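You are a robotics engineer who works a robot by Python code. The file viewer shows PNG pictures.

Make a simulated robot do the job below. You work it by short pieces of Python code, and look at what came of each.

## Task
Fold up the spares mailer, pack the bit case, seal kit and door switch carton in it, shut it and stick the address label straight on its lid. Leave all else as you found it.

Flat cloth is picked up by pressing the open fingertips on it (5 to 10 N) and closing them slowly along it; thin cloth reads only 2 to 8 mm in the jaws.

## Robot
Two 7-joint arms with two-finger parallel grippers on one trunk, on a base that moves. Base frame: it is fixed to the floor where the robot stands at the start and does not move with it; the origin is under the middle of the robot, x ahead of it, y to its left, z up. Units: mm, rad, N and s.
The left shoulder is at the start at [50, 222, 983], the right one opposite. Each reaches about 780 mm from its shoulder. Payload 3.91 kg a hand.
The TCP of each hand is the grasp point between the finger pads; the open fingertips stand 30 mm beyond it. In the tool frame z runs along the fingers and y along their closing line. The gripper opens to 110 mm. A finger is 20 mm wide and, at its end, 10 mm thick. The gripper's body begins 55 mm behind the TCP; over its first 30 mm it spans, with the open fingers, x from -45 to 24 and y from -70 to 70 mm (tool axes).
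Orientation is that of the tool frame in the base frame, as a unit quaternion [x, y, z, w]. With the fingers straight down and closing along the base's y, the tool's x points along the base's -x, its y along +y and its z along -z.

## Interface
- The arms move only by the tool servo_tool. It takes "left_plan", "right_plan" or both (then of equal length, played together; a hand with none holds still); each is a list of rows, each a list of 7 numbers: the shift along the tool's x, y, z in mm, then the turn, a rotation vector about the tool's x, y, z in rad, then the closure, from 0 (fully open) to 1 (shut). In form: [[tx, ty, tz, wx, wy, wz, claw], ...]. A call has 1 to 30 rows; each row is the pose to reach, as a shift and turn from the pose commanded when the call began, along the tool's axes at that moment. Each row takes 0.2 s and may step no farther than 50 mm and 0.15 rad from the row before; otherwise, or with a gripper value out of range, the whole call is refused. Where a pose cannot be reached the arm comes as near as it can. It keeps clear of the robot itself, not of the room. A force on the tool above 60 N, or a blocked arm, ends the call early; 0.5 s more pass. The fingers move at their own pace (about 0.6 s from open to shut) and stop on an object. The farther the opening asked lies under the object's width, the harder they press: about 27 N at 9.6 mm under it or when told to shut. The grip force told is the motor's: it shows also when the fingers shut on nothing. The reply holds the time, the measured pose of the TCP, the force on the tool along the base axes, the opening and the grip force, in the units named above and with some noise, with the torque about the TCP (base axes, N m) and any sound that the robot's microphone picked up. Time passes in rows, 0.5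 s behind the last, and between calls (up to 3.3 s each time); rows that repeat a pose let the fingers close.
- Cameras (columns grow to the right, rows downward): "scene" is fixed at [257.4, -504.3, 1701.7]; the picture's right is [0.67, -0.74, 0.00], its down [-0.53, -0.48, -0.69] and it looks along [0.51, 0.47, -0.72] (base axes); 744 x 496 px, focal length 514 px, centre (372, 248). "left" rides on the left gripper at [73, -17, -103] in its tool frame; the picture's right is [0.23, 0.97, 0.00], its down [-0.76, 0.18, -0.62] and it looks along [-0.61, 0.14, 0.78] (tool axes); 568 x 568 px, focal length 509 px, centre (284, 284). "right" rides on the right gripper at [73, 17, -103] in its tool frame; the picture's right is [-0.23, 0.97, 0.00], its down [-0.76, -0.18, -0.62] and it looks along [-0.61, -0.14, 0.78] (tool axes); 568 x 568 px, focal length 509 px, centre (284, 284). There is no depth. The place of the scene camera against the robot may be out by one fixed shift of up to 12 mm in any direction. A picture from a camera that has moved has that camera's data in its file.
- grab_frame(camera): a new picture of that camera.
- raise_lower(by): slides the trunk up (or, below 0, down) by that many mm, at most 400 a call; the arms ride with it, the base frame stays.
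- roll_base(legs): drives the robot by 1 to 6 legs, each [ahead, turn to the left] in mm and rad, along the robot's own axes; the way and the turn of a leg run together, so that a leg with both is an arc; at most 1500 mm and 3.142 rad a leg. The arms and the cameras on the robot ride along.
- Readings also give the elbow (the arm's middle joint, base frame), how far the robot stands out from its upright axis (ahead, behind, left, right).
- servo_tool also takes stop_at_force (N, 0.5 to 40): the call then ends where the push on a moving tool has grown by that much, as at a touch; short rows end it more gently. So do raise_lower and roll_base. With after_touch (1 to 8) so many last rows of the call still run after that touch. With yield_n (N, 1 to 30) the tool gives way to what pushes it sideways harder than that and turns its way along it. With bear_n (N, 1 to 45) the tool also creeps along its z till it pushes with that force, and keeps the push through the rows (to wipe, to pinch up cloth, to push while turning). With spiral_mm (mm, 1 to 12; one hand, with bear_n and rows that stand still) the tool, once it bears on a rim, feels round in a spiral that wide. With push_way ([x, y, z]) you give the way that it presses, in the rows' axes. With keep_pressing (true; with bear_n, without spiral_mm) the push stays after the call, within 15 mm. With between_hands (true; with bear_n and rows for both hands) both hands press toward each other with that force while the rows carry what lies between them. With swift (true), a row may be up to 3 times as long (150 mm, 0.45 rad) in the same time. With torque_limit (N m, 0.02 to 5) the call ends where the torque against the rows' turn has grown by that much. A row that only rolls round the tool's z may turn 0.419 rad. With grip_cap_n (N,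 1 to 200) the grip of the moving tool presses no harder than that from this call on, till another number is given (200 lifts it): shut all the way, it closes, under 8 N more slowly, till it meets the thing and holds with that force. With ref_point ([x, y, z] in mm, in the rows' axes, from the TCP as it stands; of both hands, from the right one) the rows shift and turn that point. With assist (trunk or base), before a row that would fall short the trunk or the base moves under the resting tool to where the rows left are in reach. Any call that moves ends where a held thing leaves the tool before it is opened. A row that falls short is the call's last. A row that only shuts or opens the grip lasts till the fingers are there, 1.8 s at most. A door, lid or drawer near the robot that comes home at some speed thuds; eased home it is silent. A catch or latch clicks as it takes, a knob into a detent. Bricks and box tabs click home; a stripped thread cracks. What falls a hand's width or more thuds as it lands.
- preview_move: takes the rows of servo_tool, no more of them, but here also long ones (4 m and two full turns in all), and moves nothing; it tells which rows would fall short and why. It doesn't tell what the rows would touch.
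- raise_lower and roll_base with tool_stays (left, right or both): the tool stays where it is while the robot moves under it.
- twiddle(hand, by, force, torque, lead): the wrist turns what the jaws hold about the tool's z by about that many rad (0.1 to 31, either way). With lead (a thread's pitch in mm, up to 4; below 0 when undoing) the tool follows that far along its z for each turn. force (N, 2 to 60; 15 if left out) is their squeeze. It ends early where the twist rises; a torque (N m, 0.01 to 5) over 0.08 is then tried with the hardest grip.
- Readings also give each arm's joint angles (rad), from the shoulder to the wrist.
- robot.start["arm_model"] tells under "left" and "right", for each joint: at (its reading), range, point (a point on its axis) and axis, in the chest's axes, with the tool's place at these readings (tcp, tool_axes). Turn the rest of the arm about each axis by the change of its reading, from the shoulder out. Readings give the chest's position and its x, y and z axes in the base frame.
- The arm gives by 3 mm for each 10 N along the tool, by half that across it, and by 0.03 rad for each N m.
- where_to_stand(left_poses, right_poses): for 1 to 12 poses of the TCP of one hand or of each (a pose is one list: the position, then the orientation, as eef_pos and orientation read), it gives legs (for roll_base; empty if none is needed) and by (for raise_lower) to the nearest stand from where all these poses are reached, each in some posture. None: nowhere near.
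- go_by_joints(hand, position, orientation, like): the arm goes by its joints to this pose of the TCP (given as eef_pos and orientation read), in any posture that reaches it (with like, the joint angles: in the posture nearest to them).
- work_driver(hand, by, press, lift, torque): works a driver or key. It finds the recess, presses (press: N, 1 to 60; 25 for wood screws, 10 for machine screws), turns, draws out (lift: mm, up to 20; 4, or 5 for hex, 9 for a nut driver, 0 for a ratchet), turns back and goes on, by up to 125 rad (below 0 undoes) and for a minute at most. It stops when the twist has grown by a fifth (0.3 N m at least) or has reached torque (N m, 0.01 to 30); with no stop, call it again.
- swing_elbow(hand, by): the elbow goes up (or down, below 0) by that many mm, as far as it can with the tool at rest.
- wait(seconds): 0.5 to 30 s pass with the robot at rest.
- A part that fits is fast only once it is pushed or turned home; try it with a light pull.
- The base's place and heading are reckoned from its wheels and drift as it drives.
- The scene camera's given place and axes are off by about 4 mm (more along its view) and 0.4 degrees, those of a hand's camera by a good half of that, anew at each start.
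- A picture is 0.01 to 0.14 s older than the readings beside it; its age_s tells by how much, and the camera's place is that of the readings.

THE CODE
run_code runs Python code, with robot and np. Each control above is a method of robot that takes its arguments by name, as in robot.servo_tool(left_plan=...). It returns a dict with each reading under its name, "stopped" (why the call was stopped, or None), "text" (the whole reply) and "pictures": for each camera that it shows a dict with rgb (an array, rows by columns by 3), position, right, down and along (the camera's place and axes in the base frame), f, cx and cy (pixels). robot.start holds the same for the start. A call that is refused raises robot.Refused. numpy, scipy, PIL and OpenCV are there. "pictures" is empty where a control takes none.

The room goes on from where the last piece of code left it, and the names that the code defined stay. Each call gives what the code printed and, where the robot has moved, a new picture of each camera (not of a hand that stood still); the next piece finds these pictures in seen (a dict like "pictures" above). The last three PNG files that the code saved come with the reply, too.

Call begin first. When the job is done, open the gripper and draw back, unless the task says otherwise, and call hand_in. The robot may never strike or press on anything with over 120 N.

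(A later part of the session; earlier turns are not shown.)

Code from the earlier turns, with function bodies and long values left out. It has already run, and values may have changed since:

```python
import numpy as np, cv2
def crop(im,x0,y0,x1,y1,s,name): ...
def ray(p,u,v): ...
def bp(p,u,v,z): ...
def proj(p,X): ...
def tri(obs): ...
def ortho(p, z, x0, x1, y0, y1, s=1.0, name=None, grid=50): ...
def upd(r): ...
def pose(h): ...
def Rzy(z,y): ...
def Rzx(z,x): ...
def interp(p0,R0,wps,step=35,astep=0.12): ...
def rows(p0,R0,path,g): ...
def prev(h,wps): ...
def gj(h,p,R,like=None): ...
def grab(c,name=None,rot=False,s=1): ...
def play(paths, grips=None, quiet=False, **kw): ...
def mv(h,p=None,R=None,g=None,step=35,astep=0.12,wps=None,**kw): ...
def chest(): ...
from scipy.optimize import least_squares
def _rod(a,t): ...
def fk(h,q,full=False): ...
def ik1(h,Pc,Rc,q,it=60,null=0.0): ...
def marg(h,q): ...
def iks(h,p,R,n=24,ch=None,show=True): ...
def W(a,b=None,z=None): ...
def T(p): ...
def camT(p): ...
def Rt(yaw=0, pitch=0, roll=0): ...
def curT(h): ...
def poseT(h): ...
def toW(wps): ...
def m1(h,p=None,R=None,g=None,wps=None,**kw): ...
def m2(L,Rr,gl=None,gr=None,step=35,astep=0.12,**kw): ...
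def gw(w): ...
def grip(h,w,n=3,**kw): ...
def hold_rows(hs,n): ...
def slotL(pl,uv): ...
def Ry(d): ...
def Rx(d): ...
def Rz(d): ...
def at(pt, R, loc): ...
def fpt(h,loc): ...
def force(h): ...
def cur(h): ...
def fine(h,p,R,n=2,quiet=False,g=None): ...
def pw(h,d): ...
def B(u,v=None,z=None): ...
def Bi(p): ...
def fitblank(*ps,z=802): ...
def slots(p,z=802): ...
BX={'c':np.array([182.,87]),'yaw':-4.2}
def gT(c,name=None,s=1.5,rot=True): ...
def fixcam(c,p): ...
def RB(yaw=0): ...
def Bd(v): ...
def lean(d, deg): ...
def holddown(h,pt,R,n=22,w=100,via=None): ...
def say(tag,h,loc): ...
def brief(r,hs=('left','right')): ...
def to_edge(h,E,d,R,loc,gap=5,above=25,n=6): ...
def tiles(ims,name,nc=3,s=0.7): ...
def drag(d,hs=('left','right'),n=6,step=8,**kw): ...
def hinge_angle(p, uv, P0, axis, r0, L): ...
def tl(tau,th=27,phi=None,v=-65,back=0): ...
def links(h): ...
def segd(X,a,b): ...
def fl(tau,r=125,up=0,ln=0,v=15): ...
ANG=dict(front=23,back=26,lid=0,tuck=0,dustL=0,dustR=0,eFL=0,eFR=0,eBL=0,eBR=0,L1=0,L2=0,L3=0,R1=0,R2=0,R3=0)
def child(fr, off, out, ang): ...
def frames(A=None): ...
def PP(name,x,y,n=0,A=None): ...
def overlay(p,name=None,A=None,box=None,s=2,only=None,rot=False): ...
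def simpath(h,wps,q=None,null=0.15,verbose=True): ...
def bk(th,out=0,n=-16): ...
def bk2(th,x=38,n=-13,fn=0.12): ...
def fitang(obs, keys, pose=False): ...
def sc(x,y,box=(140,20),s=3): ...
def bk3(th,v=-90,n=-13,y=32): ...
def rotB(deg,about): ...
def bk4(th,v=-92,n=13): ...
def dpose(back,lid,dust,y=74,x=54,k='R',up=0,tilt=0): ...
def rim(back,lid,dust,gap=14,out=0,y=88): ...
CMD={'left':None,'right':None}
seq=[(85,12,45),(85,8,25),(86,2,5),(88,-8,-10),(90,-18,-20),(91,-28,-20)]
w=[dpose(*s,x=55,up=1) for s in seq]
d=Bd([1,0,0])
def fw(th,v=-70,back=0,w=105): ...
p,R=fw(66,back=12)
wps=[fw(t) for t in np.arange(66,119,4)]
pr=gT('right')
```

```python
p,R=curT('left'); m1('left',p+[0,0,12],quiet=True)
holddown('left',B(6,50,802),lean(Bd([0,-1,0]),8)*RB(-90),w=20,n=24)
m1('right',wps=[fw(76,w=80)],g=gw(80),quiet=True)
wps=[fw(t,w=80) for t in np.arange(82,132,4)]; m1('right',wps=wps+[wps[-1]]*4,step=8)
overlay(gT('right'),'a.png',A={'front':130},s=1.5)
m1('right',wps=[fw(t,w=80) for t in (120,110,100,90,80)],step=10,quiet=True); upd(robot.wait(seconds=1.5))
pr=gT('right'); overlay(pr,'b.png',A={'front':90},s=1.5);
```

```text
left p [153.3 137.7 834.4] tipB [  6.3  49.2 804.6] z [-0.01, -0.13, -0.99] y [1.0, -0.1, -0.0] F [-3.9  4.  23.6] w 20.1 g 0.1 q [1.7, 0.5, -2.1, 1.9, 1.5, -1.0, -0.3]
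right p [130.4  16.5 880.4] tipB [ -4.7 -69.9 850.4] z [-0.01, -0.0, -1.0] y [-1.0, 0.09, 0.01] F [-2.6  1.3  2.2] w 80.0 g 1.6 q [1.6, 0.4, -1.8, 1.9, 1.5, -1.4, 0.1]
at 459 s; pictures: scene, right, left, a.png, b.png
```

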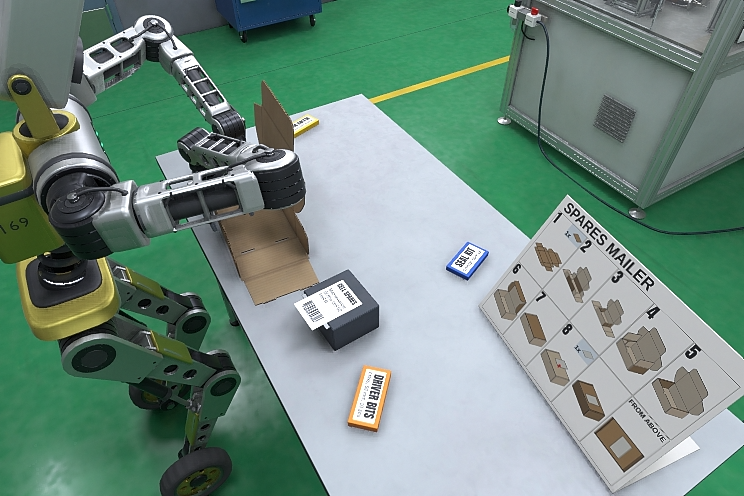

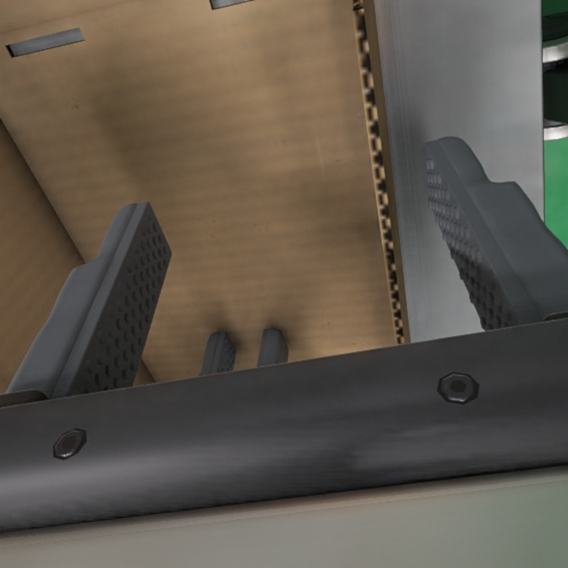

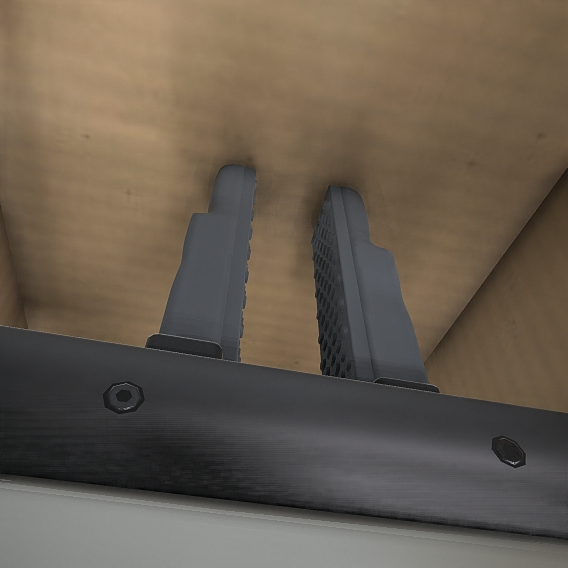

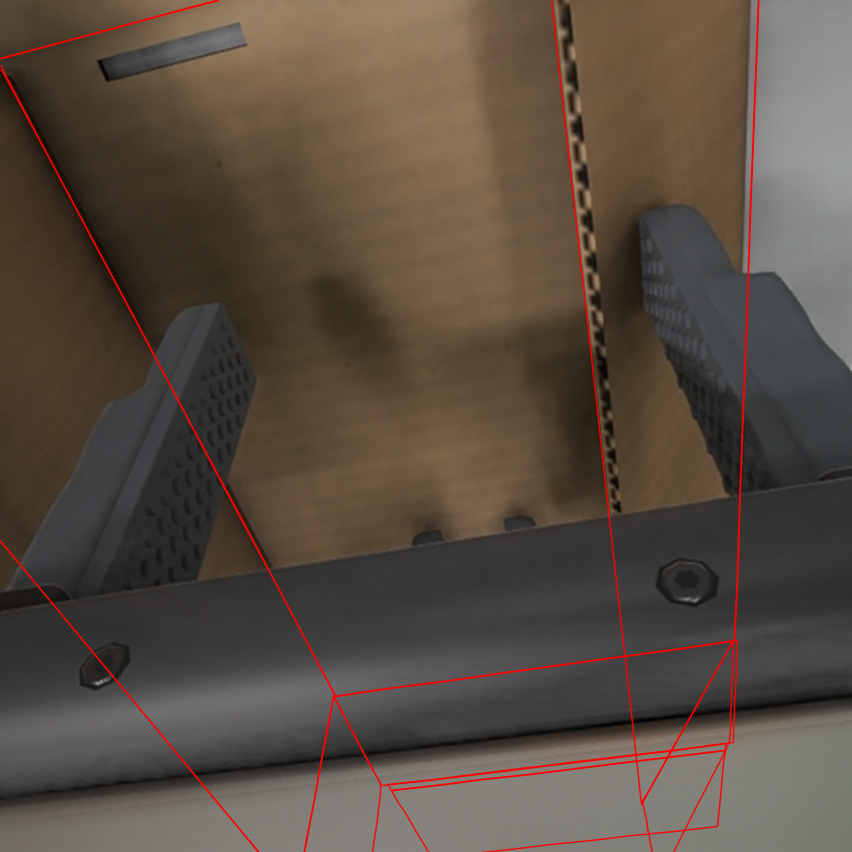

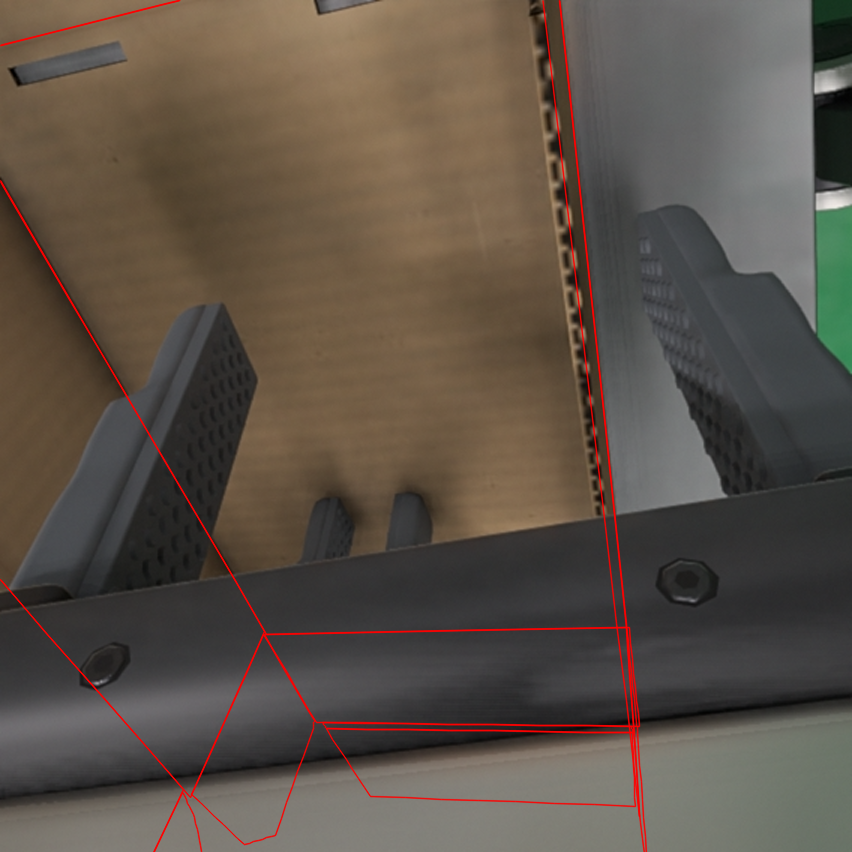

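```python
ANG['front']=91
m1('right',wps=[(curT('right')[0]+[0,0,50],RB(90))],quiet=True)
def earF(k,e,off=12,z=50,x=60,up=0):
    R=RB(90 if k=='R' else -90)
    return at(PP('eF'+k,x,z,-off,{'eF'+k:e})+[0,0,up],R,[0,0,30])
w=[earF('R',0,off=24,up=50),earF('R',0,off=24)]
m1('right',wps=w[:1],g=gw(0),step=25,quiet=True); m1('right',wps=w[1:],step=20,quiet=True); fine('right',*w[1],n=1,quiet=True)
w=[earF('R',e) for e in range(0,136,9)]
m1('right',wps=w+[w[-1]]*4,step=10)
overlay(gT('right'),'a.png',A={'eFR':135},s=1.5)
m1('right',wps=[earF('R',e) for e in (120,105,90,75)]+[earF('R',75,up=60)],step=14,quiet=True); upd(robot.wait(seconds=1))
pr=gT('right'); overlay(pr,'b.png',A={'eFR':95},s=1.5);
```

```text
right p [ 27.8 -77.6 934. ] tipB [ -97.1 -173.6  904. ] z [0.0, -0.0, -1.0] y [-1.0, 0.1, -0.0] F [ 1.2  0.6 -0.5] w 0.0 g 18.8 q [1.7, 0.8, -1.8, 2.5, 1.6, -1.4, 0.3]
['right hand out of reach, approached as far as the arm can: row 5 (row 5: joint 4 at its end (1 is at the shoulder); short by 10.0 mm and 0.0 rad)']
right p [101.3  -1.5 882.3] tipB [-31.4 -90.7 852.3] z [0.0, -0.0, -1.0] y [-1.0, 0.1, -0.0] F [ 0.7 -1.7  0.3] w 0.0 g 19.8 q [1.6, 0.5, -1.8, 2.1, 1.4, -1.4, 0.2]
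at 473 s; pictures: scene, right, a.png, b.png
```

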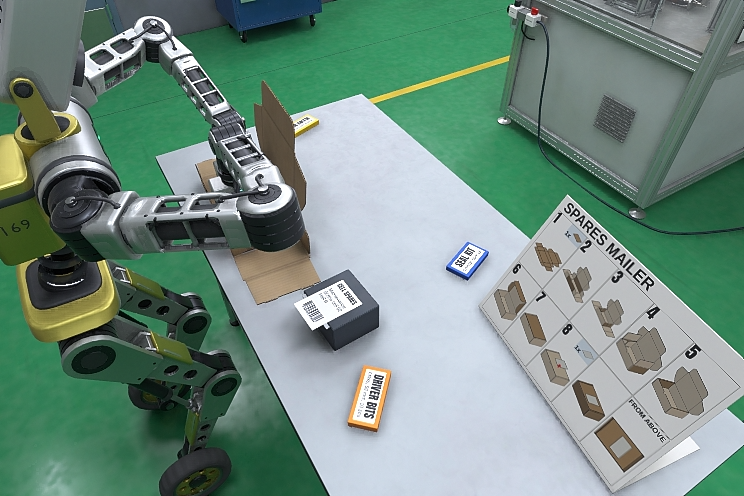

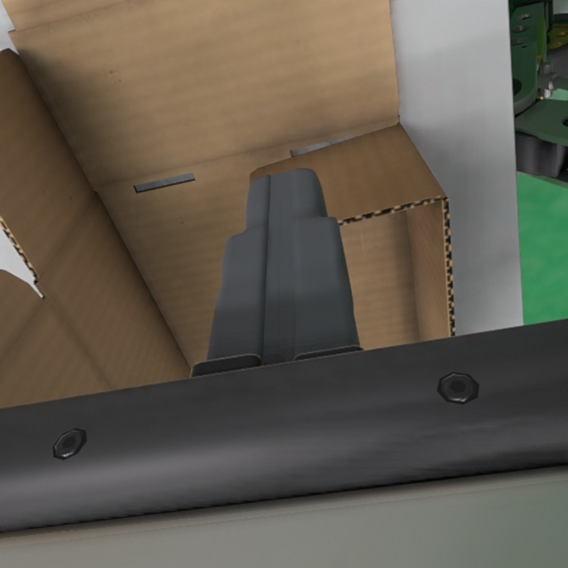

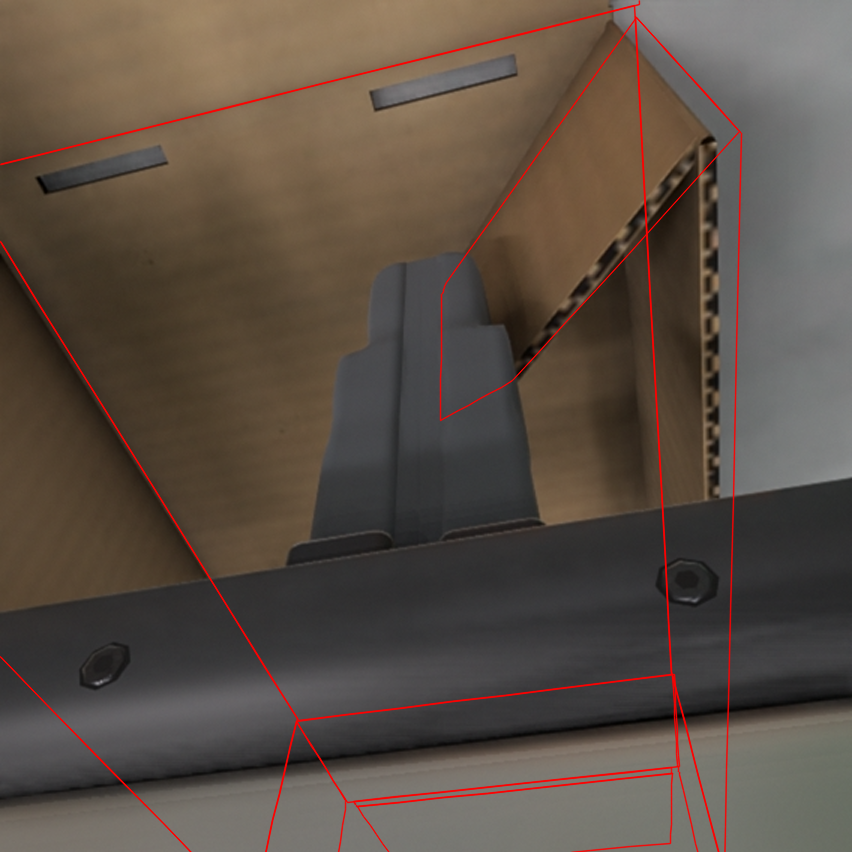

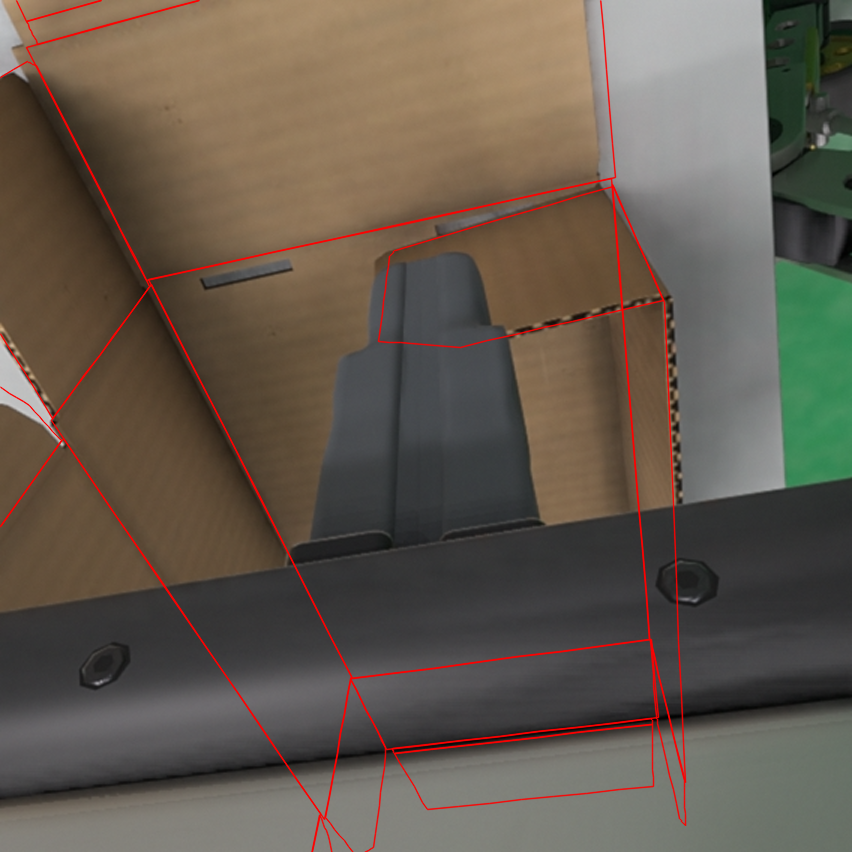

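```python
fitblank(pr); d=Bd([1,0,0]); ANG.update(eFR=95,front=88)
def earB(k,e,off=13,z=42,x=58,up=0,out=0):
    s=1 if k=='L' else -1; lam=np.interp(e,[55,112],[55,0])
    return at(PP('eB'+k,x,z+(8*(1-lam/55)),-off,{'eB'+k:e})+[0,0,up]+Bd([0,s*out,0]),lean(Bd([0,-s,0]),lam)*RB(0),[0,0,30])
w0=[(B(0,-230,960),lean(Bd([0,1,0]),30)*RB(40)),earB('R',0,off=26,out=55,up=40),earB('R',0,off=26,out=45),earB('R',0,off=24)]
w=[earB('R',e) for e in range(0,136,9)]
simpath('right',w0);simpath('right',w0+w)
m1('right',wps=w0,step=22); print(links('right'))
overlay(gT('right'),'a.png',s=1.5);
```

```text
blank [141.5  84.4  -3.7] slots [2, 3] res [ 0.3  0.3  1.8 -0.3 -0.3 -2.1]
sim right err 0.0 margin 0.28 [0.94, 1.01, -1.24, 1.57, 2.22, -0.96, 0.18] elbowB [-132.8 -505.7 1033.9]
sim right err 0.0 margin 0.28 [1.52, 0.48, -1.69, 1.87, 1.48, -1.45, 1.47] elbowB [ -13.7 -373.2 1113.4]
right p [ 234.5 -128.8  859.8] tipB [ 106.6 -182.3  842.5] z [0.06, 0.82, -0.58] y [0.03, 0.58, 0.82] F [-0.4 -0.1  0.1] w 0.0 g 19.0 q [1.3, 1.0, -1.7, 1.6, 2.5, -0.8, 0.0]
[array([-294. , -275.7, 1127.4]), array([-115.7, -510.4, 1081.7]), array([ 104.9, -361.4,  970. ]), array([ 106. , -206.2,  860.4])]
at 478 s; pictures: scene, right, a.png
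```

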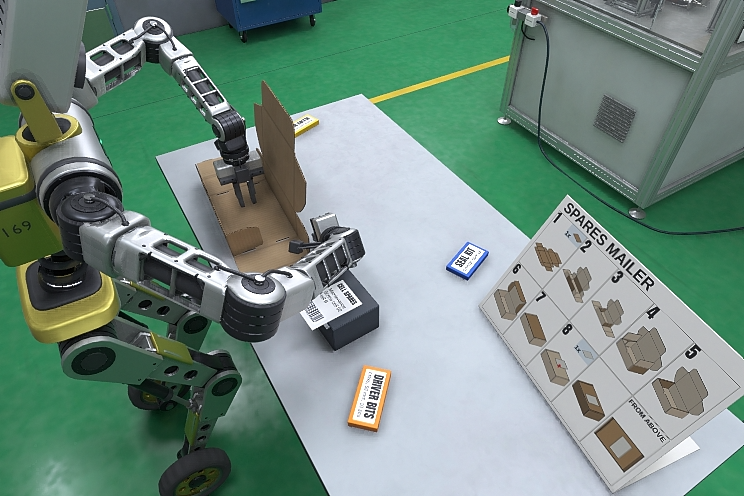

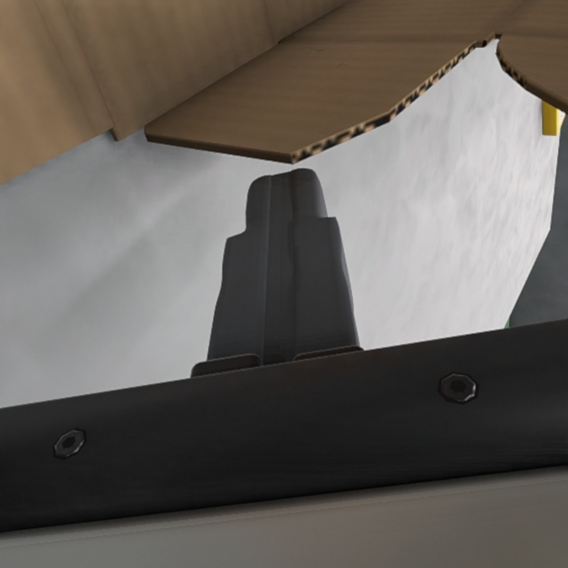

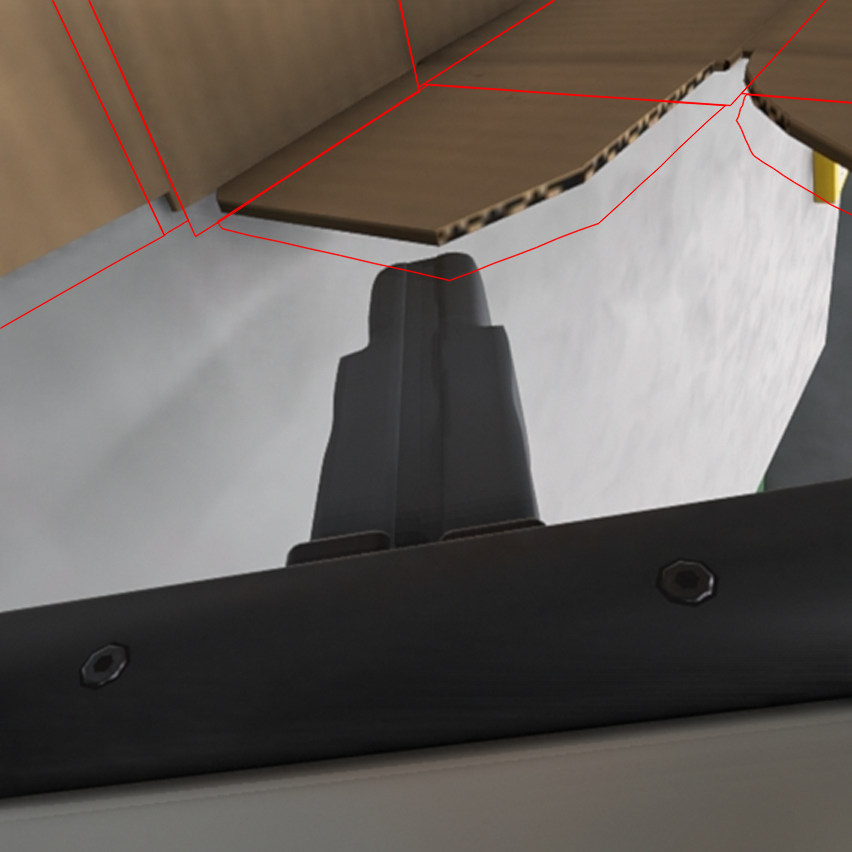

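```python
def fitang(obs,keys=(),pose=False,prior=0.05):
    keys=list(keys); c0=BX['c'].copy();y0=BX['yaw']
    def res(x):
        A=dict(zip(keys,x))
        if pose: BX['c']=np.array(x[-3:-1]);BX['yaw']=x[-1]
        r=np.concatenate([proj(p,PP(n,a,b,0,A))-np.array(uv) for p,n,a,b,uv in obs])
        return np.r_[r,prior*(np.array(x)-x0)]
    x0=np.array([ANG[k] for k in keys]+([c0[0],c0[1],y0] if pose else []),float)
    s=least_squares(res,x0); res(s.x); ANG.update(dict(zip(keys,map(float,s.x)))); print({k:round(ANG[k],1) for k in keys},BX,'res',s.fun[:2*len(obs)])
pr2=gT('right')
fitang([(pr2,'R1',77,81.5,(117,141)),(pr2,'floor',80.5,-124,(279,43)),(pr2,'eBR',76,58,(293,161)),(pr2,'back',76,-120,(497,36)),(pr,'floor',80.5,-124,(96,191)),(pr,'floor',-80.5,-124,(399,121)),(pr,'front',76,-123,(446,198))],['back','front','eBR'],pose=True)
d=Bd([1,0,0])
w=[earB('R',e) for e in range(0,138,9)]
m1('right',wps=w+[w[-1]]*4,step=10,astep=0.08)
overlay(gT('right'),'a.png',A={'eBR':135},s=1.5)
m1('right',wps=[earB('R',e) for e in (125,115)]+[(earB('R',115)[0]+Bd([-8,-28,0]),RB(0)),(earB('R',115)[0]+Bd([-8,-40,5]),RB(0)),(B(-10,-170,960),RB(60))],step=14,quiet=True); grip('right',105,quiet=True)
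m1('right',B(0,-200,960),RB(90),quiet=True); upd(robot.wait(seconds=1)); CMD['right']=None
pr=gT('right'); overlay(pr,'b.png',A={'eBR':95},s=1.5);
```

```text
{'back': 89.3, 'front': 89.2, 'eBR': -2.0} {'c': array([141.5,  86. ]), 'yaw': np.float64(-5.138417162735128)} res [ 4.1  0.4 -1.5  4.9 -0.4  0.1 -6.1 -0.3  3.  -1.   6.5 -0.9  0.4  1.7]
right p [158.8 -10.5 883.8] tipB [ 26.1 -94.4 853.8] z [0.01, 0.0, -1.0] y [0.1, 1.0, 0.0] F [-0.3 -3.9  1. ] w 0.0 g 19.3 q [1.9, 0.4, -2.1, 1.9, 1.7, -1.1, 1.5]
at 491 s; pictures: scene, right, a.png, b.png
```

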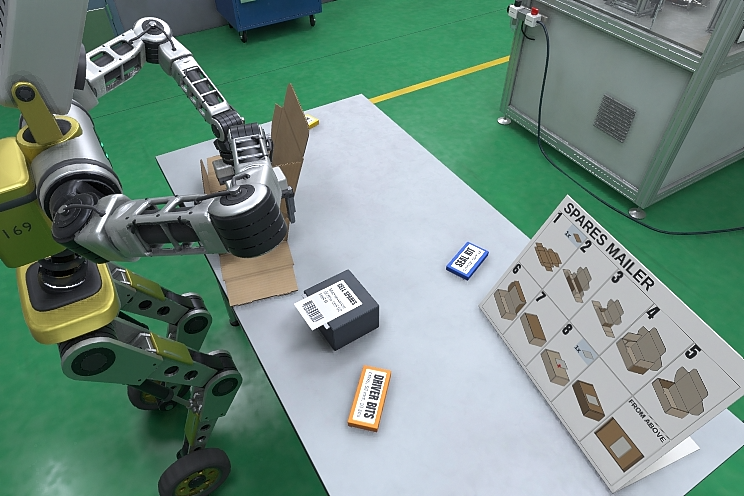

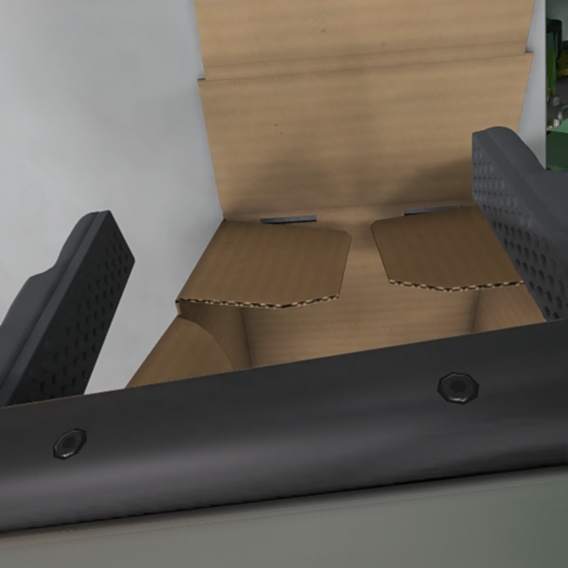

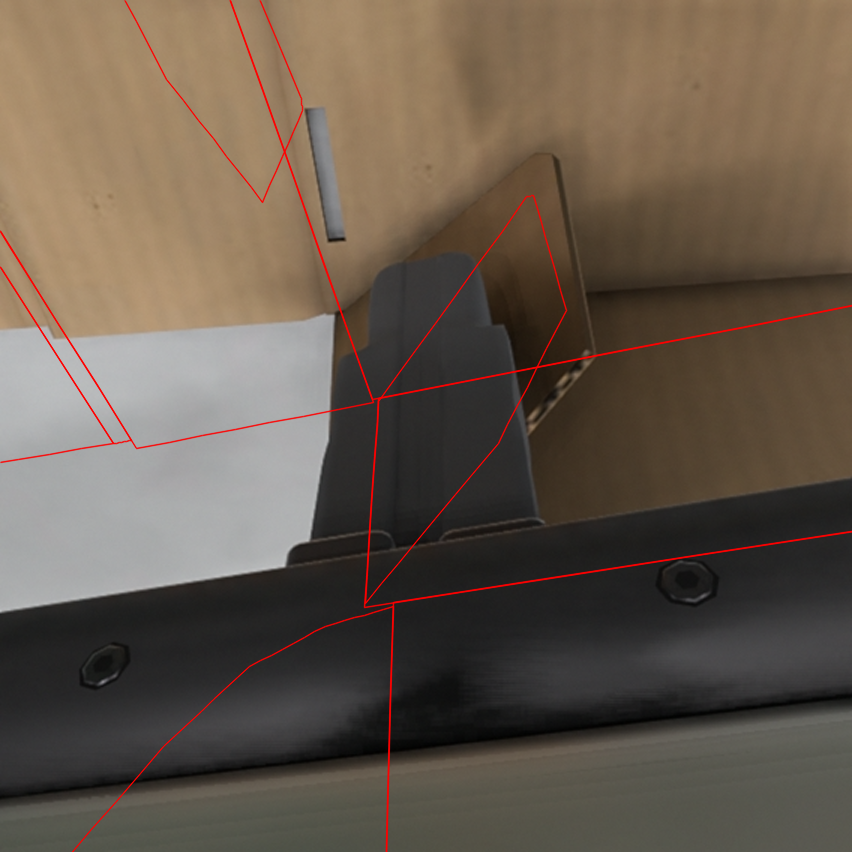

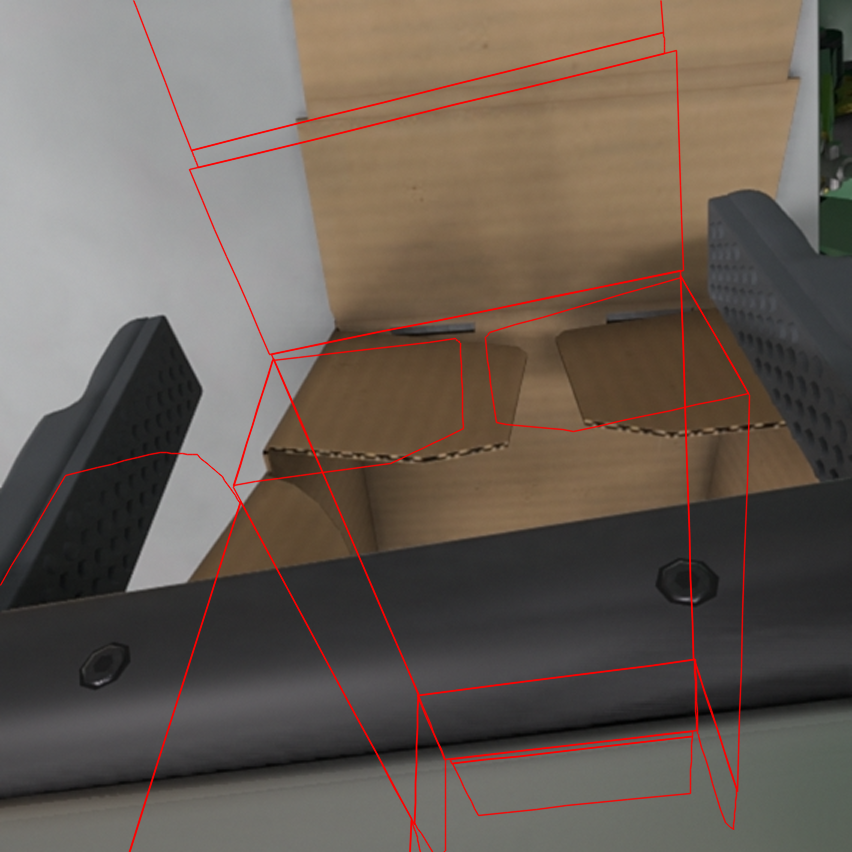

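```python
rotB(-9,(6,50)); ANG.update(eBR=100,eFR=95,dustR=50)
ps=gT('scene')
fitang([(pr,'R1',77,81.5,(198,80)),(pr,'R1',77,-81.5,(532,53)),(pr,'floor',80.5,-124,(224,219)),(pr,'back',76,-123,(177,302)),(pr,'eBR',76,58,(340,296)),(pr,'eBR',76,5,(351,237)),(pr,'eFR',76,58,(390,281)),(pr,'eFR',76,5,(371,227)),(pr,'eFR',52,72,(447,290))],['back','front','eBR','eFR'],pose=True)
m1('right',B(-40,-290,1040),RB(80),quiet=True); upd(robot.wait(seconds=1)); CMD['right']=None
pr3=gT('right'); ps=gT('scene')
overlay(ps,'a.png',box=(140,20,440,330),s=3);overlay(pr,'b.png',s=1.5);overlay(pr3,'c.png',s=1.5);
```

```text
{'back': 78.6, 'front': 87.3, 'eBR': 93.7, 'eFR': 94.2} {'c': array([132.5,  90.2]), 'yaw': np.float64(-13.751849150881267)} res [-1.9  1.3  2.4 -0.3 -1.1 -1.6 -0.3  0.7  0.3  1.   0.5 -1.  -0.3  0.5 -0.2 -2.3  0.2  2.4]
at 493 s; pictures: scene, right, a.png, b.png, c.png
```

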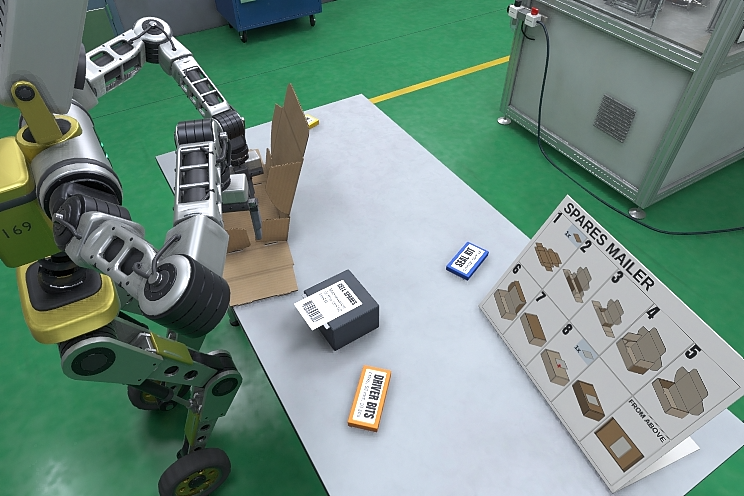

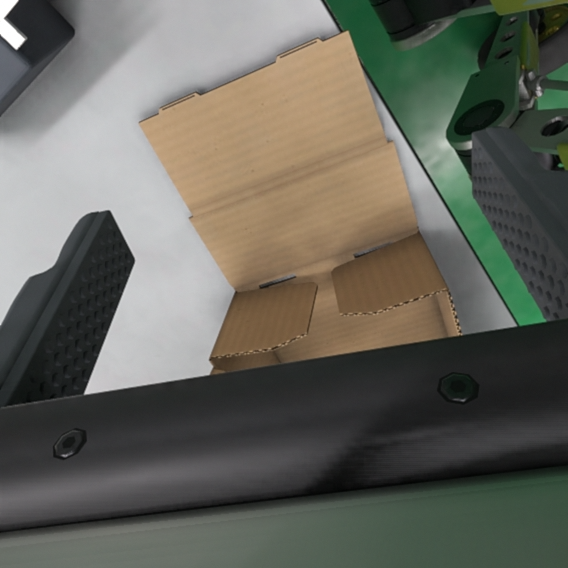

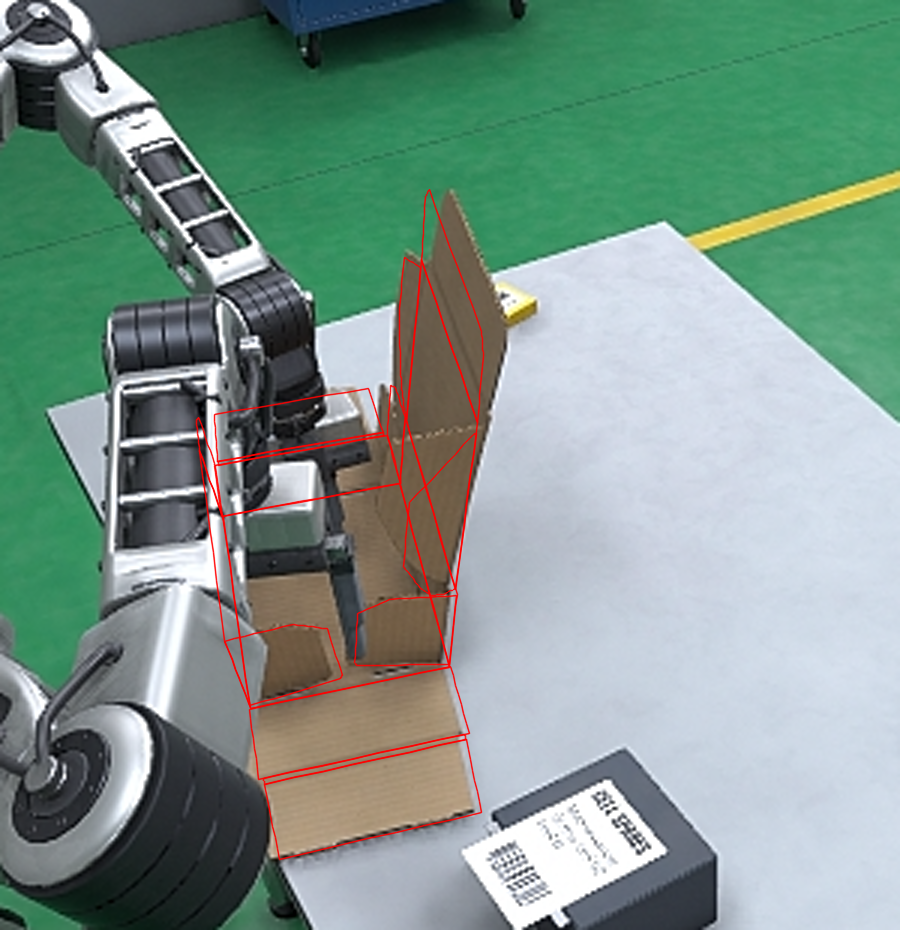

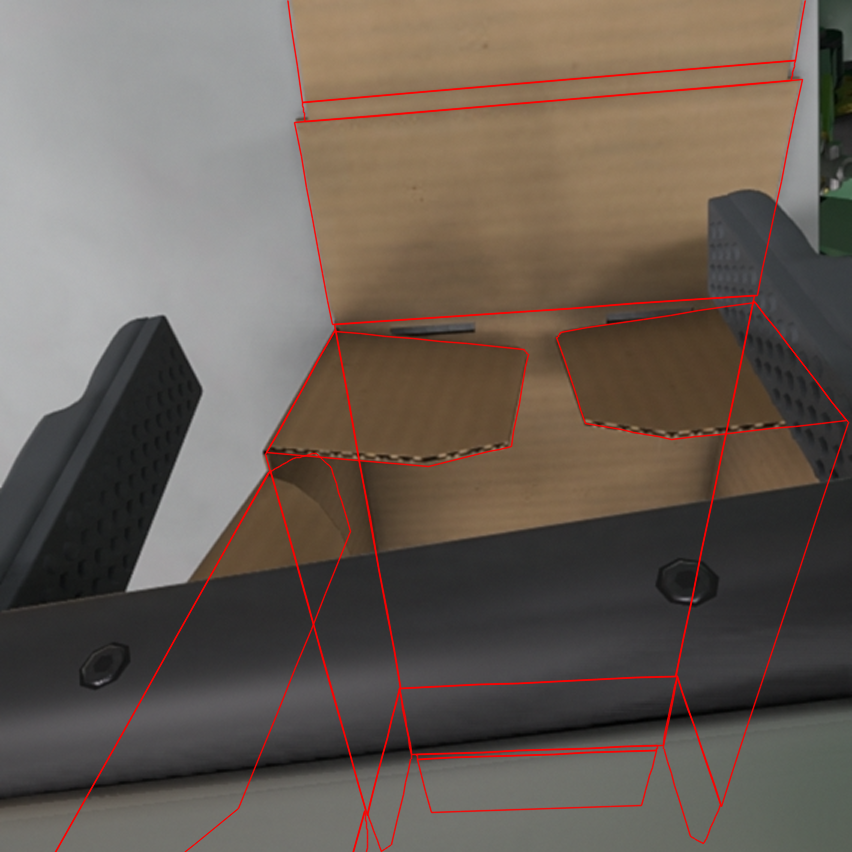

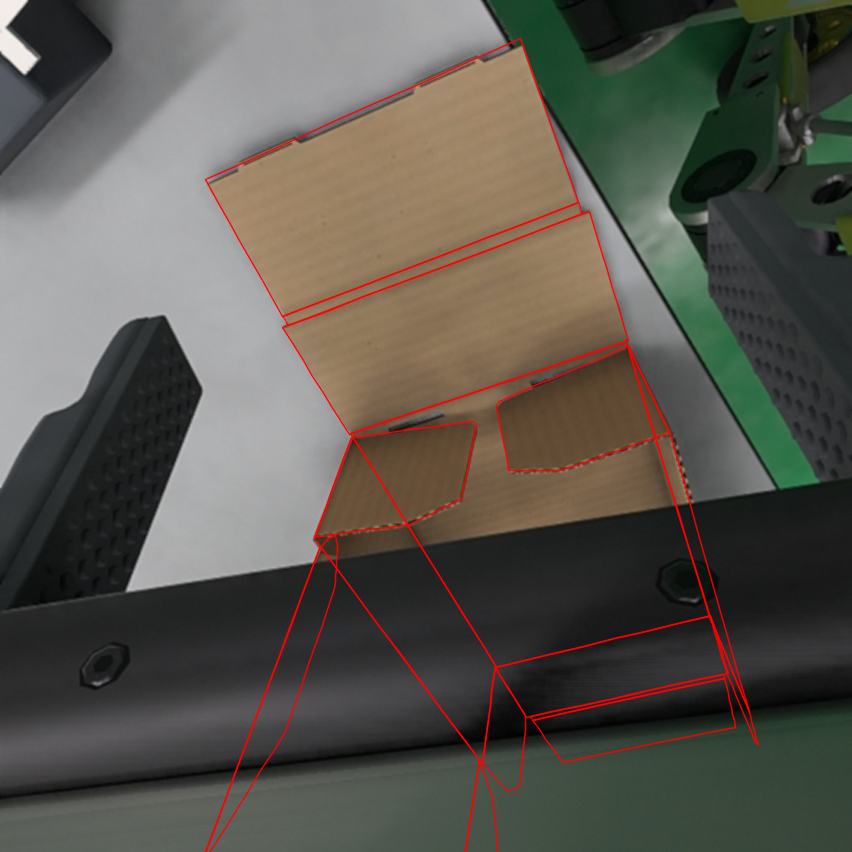

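```python
ANG.update(dustR=85,lid=-3)
p,R=curT('left'); m1('left',p+[0,0,90],quiet=True,step=20)
def fgrab(z,v=45): return at(PP('front',z,v,0),RB(-90),[0,0,30])
w=[fgrab(95),fgrab(40)]; simpath('left',w)
m1('left',wps=w[:1],g=gw(36),step=20,quiet=True); fine('left',*w[0],n=1)
overlay(gT('left'),'a.png',s=1.5);
```

```text
sim left err 0.0 margin 0.16 [1.69, 0.61, -1.94, 2.31, 1.43, -1.28, -0.11] elbowB [-132.5  316.4 1145.8]
left p [ 61.  153.9 926.3] tipB [-84.5  44.8 896.3] z [0.0, -0.0, -1.0] y [0.97, -0.24, 0.01] F [-0.3 -0.3 -0.6] w 36.1 g 0.1 q [2.0, 0.6, -2.0, 2.4, 1.7, -1.2, -0.2]
at 497 s; pictures: scene, left, a.png
```

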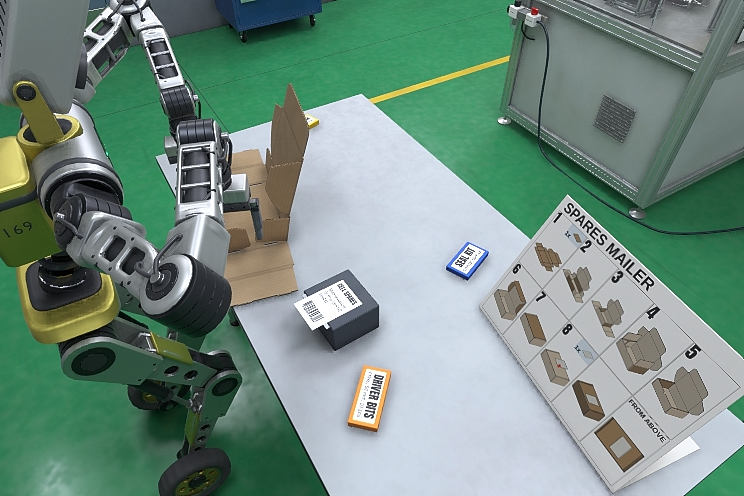

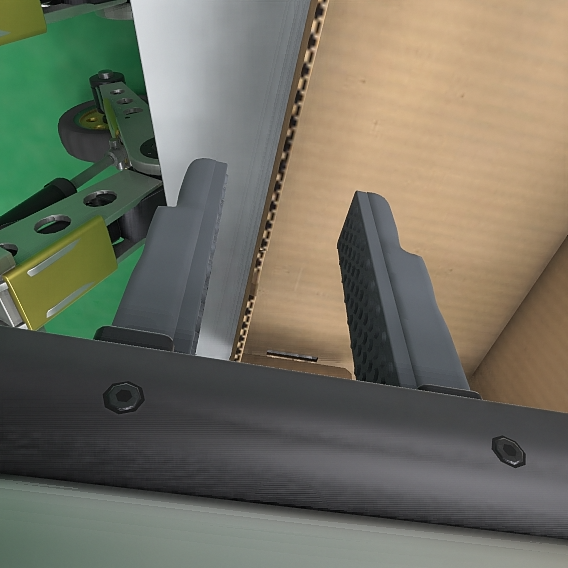

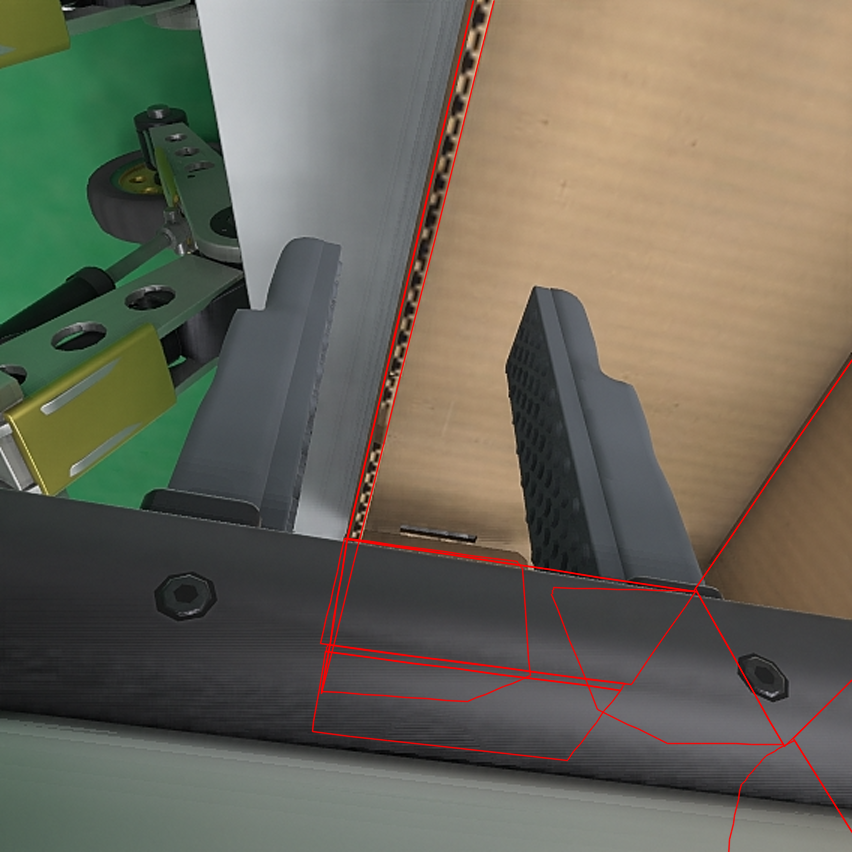

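```python
def pinch(h,ws=(22,14,8,4,0,0,0),**kw):
    p,R=cur(h); return play({h:[(p,R)]*len(ws)},{h:[gw(w) for w in ws]},**kw)
m1('left',wps=[fgrab(38)],step=15,quiet=True); pinch('left')
c0,y0=BX['c'].copy(),BX['yaw']; w=[]
for s in np.linspace(0,1,8)[1:]:
    BX['c']=c0+(np.array([165,75])-c0)*s; BX['yaw']=y0*(1-s); w.append(fgrab(38))
m1('left',wps=w+[w[-1]]*2,step=8,astep=0.04)
grip('left',40,quiet=True); m1('left',wps=[fgrab(110),(B(-30,230,970),RB(-90))],step=20,quiet=True); grip('left',110,quiet=True)
m1('right',B(-30,-230,990),RB(90),quiet=True); upd(robot.wait(seconds=1)); CMD={'left':None,'right':None}
PL=gT('left');PR=gT('right');fitblank(PL); d=Bd([1,0,0])
overlay(PL,'a.png',s=1.5);overlay(PR,'b.png',s=1.5);
```

```text
left p [ 64.4 151.6 868.1] tipB [-81.   43.5 838.1] z [-0.0, 0.0, -1.0] y [0.97, -0.23, -0.0] F [ 0.9 -1.1 -0.8] w 2.6 g 26.7 q [1.8, 0.5, -2.1, 2.3, 1.5, -1.1, -0.1]
left p [ 84.1 119.8 868.5] tipB [-81.   44.8 838.5] z [-0.0, 0.0, -1.0] y [1.0, 0.0, -0.0] F [-0.7  0.4  0.4] w 2.6 g 26.8 q [1.8, 0.4, -2.0, 2.2, 1.5, -1.1, 0.1]
blank [166.6  82.5   0.2] slots [0, 1] res [ 0.2 -0.   0.3 -0.2  0.  -0.3]
at 511 s; pictures: scene, right, left, a.png, b.png
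```

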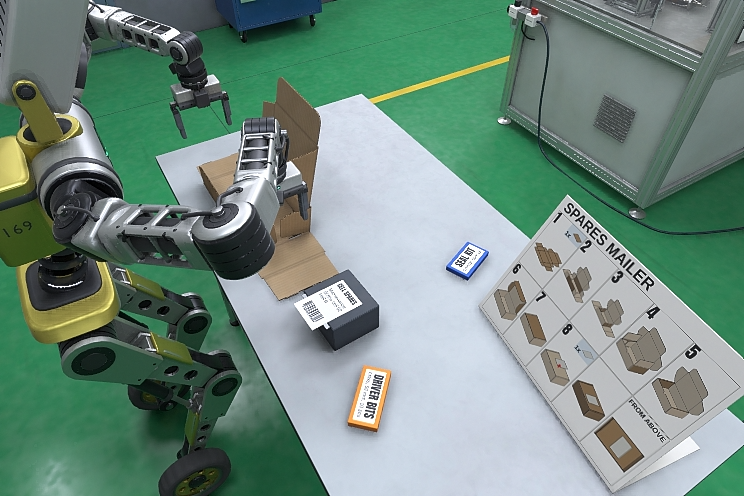

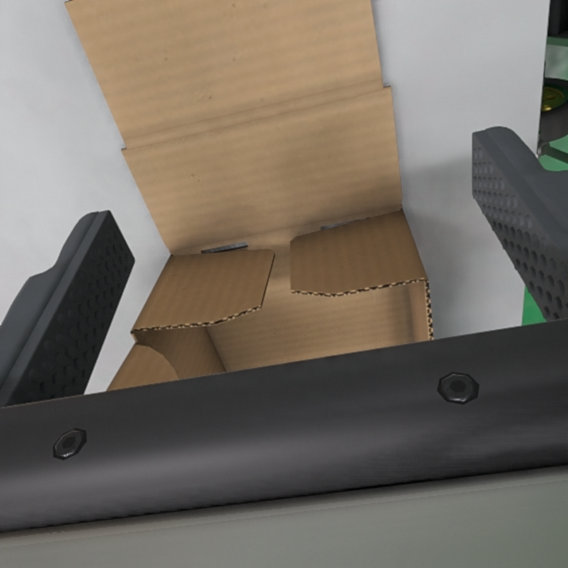

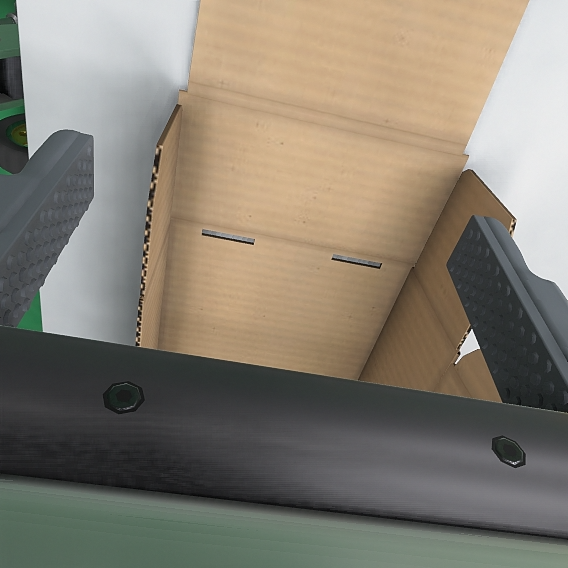

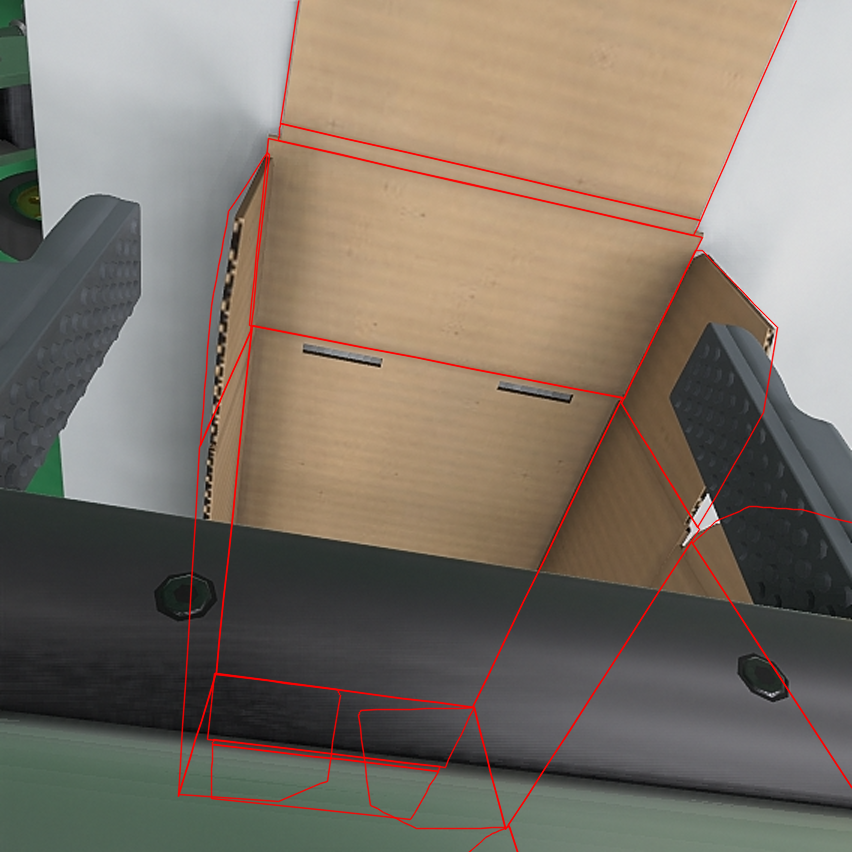

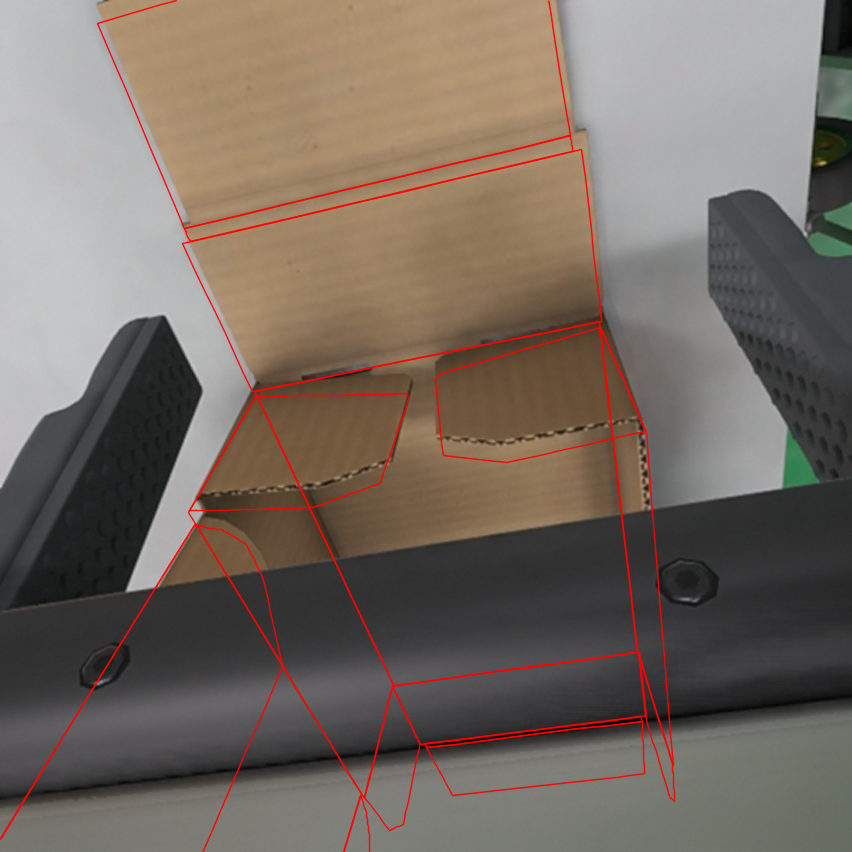

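```python
DR=np.array([-2,-6.])  # the right arm sees things this much off the left's
def useR(): BX['c']=BX['c']+DR
def useL(): BX['c']=BX['c']-DR
ANG.update(front=90,eFR=91,eBR=92)
useR(); holddown('right',B(-3,-40,802),RB(90),w=100,n=28,via=[(B(-25,-200,1000),RB(90)),(B(-25,-40,950),RB(90))]); useL()
w0=[earF('L',0,off=24,up=45),earF('L',0,off=24)]; w=[earF('L',e) for e in range(0,137,8)]
simpath('left',w0+w)
m1('left',wps=w0[:1],g=gw(0),step=25,quiet=True); m1('left',wps=w0[1:],step=20,quiet=True); fine('left',*w0[1],n=1)
m1('left',wps=w+[w[-1]]*4,step=10)
overlay(gT('left'),'a.png',A={'eFL':135},s=1.5)
m1('left',wps=[earF('L',e) for e in (120,105,90,75)]+[earF('L',75,up=60),(B(-20,210,960),RB(-90))],step=14,quiet=True); grip('left',110,quiet=True); upd(robot.wait(seconds=1)); CMD['left']=None
PL=gT('left'); overlay(PL,'b.png',A={'eFL':95},s=1.5);
```

```text
right p [161.   37.7 832.8] tipB [ -3.7 -38.8 802.8] z [0.0, 0.0, -1.0] y [-1.0, -0.0, 0.0] F [-3.7 -4.8 28.3] w 99.3 g 0.0 q [1.7, 0.2, -2.1, 1.8, 1.6, -1.1, -0.1]
sim left err 0.1 margin 0.06 [1.61, 0.68, -1.79, 2.09, 1.5, -1.38, -0.17] elbowB [ -96.5  363.6 1126.8]
left p [ 61.6 264.3 882.5] tipB [-104.5  182.2  852.5] z [-0.0, 0.0, -1.0] y [1.0, 0.01, -0.0] F [0.5 0.5 1.1] w 0.0 g 21.0 q [1.9, 1.1, -2.1, 2.4, 1.4, -1.3, -0.2]
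left p [133.8 170.1 881.8] tipB [-32.6  87.6 851.8] z [-0.0, -0.0, -1.0] y [1.0, -0.0, -0.0] F [0.8 1.  0.6] w 0.0 g 20.8 q [1.8, 0.6, -2.0, 2.1, 1.6, -1.2, -0.2]
at 532 s; pictures: scene, right, left, a.png, b.png
```

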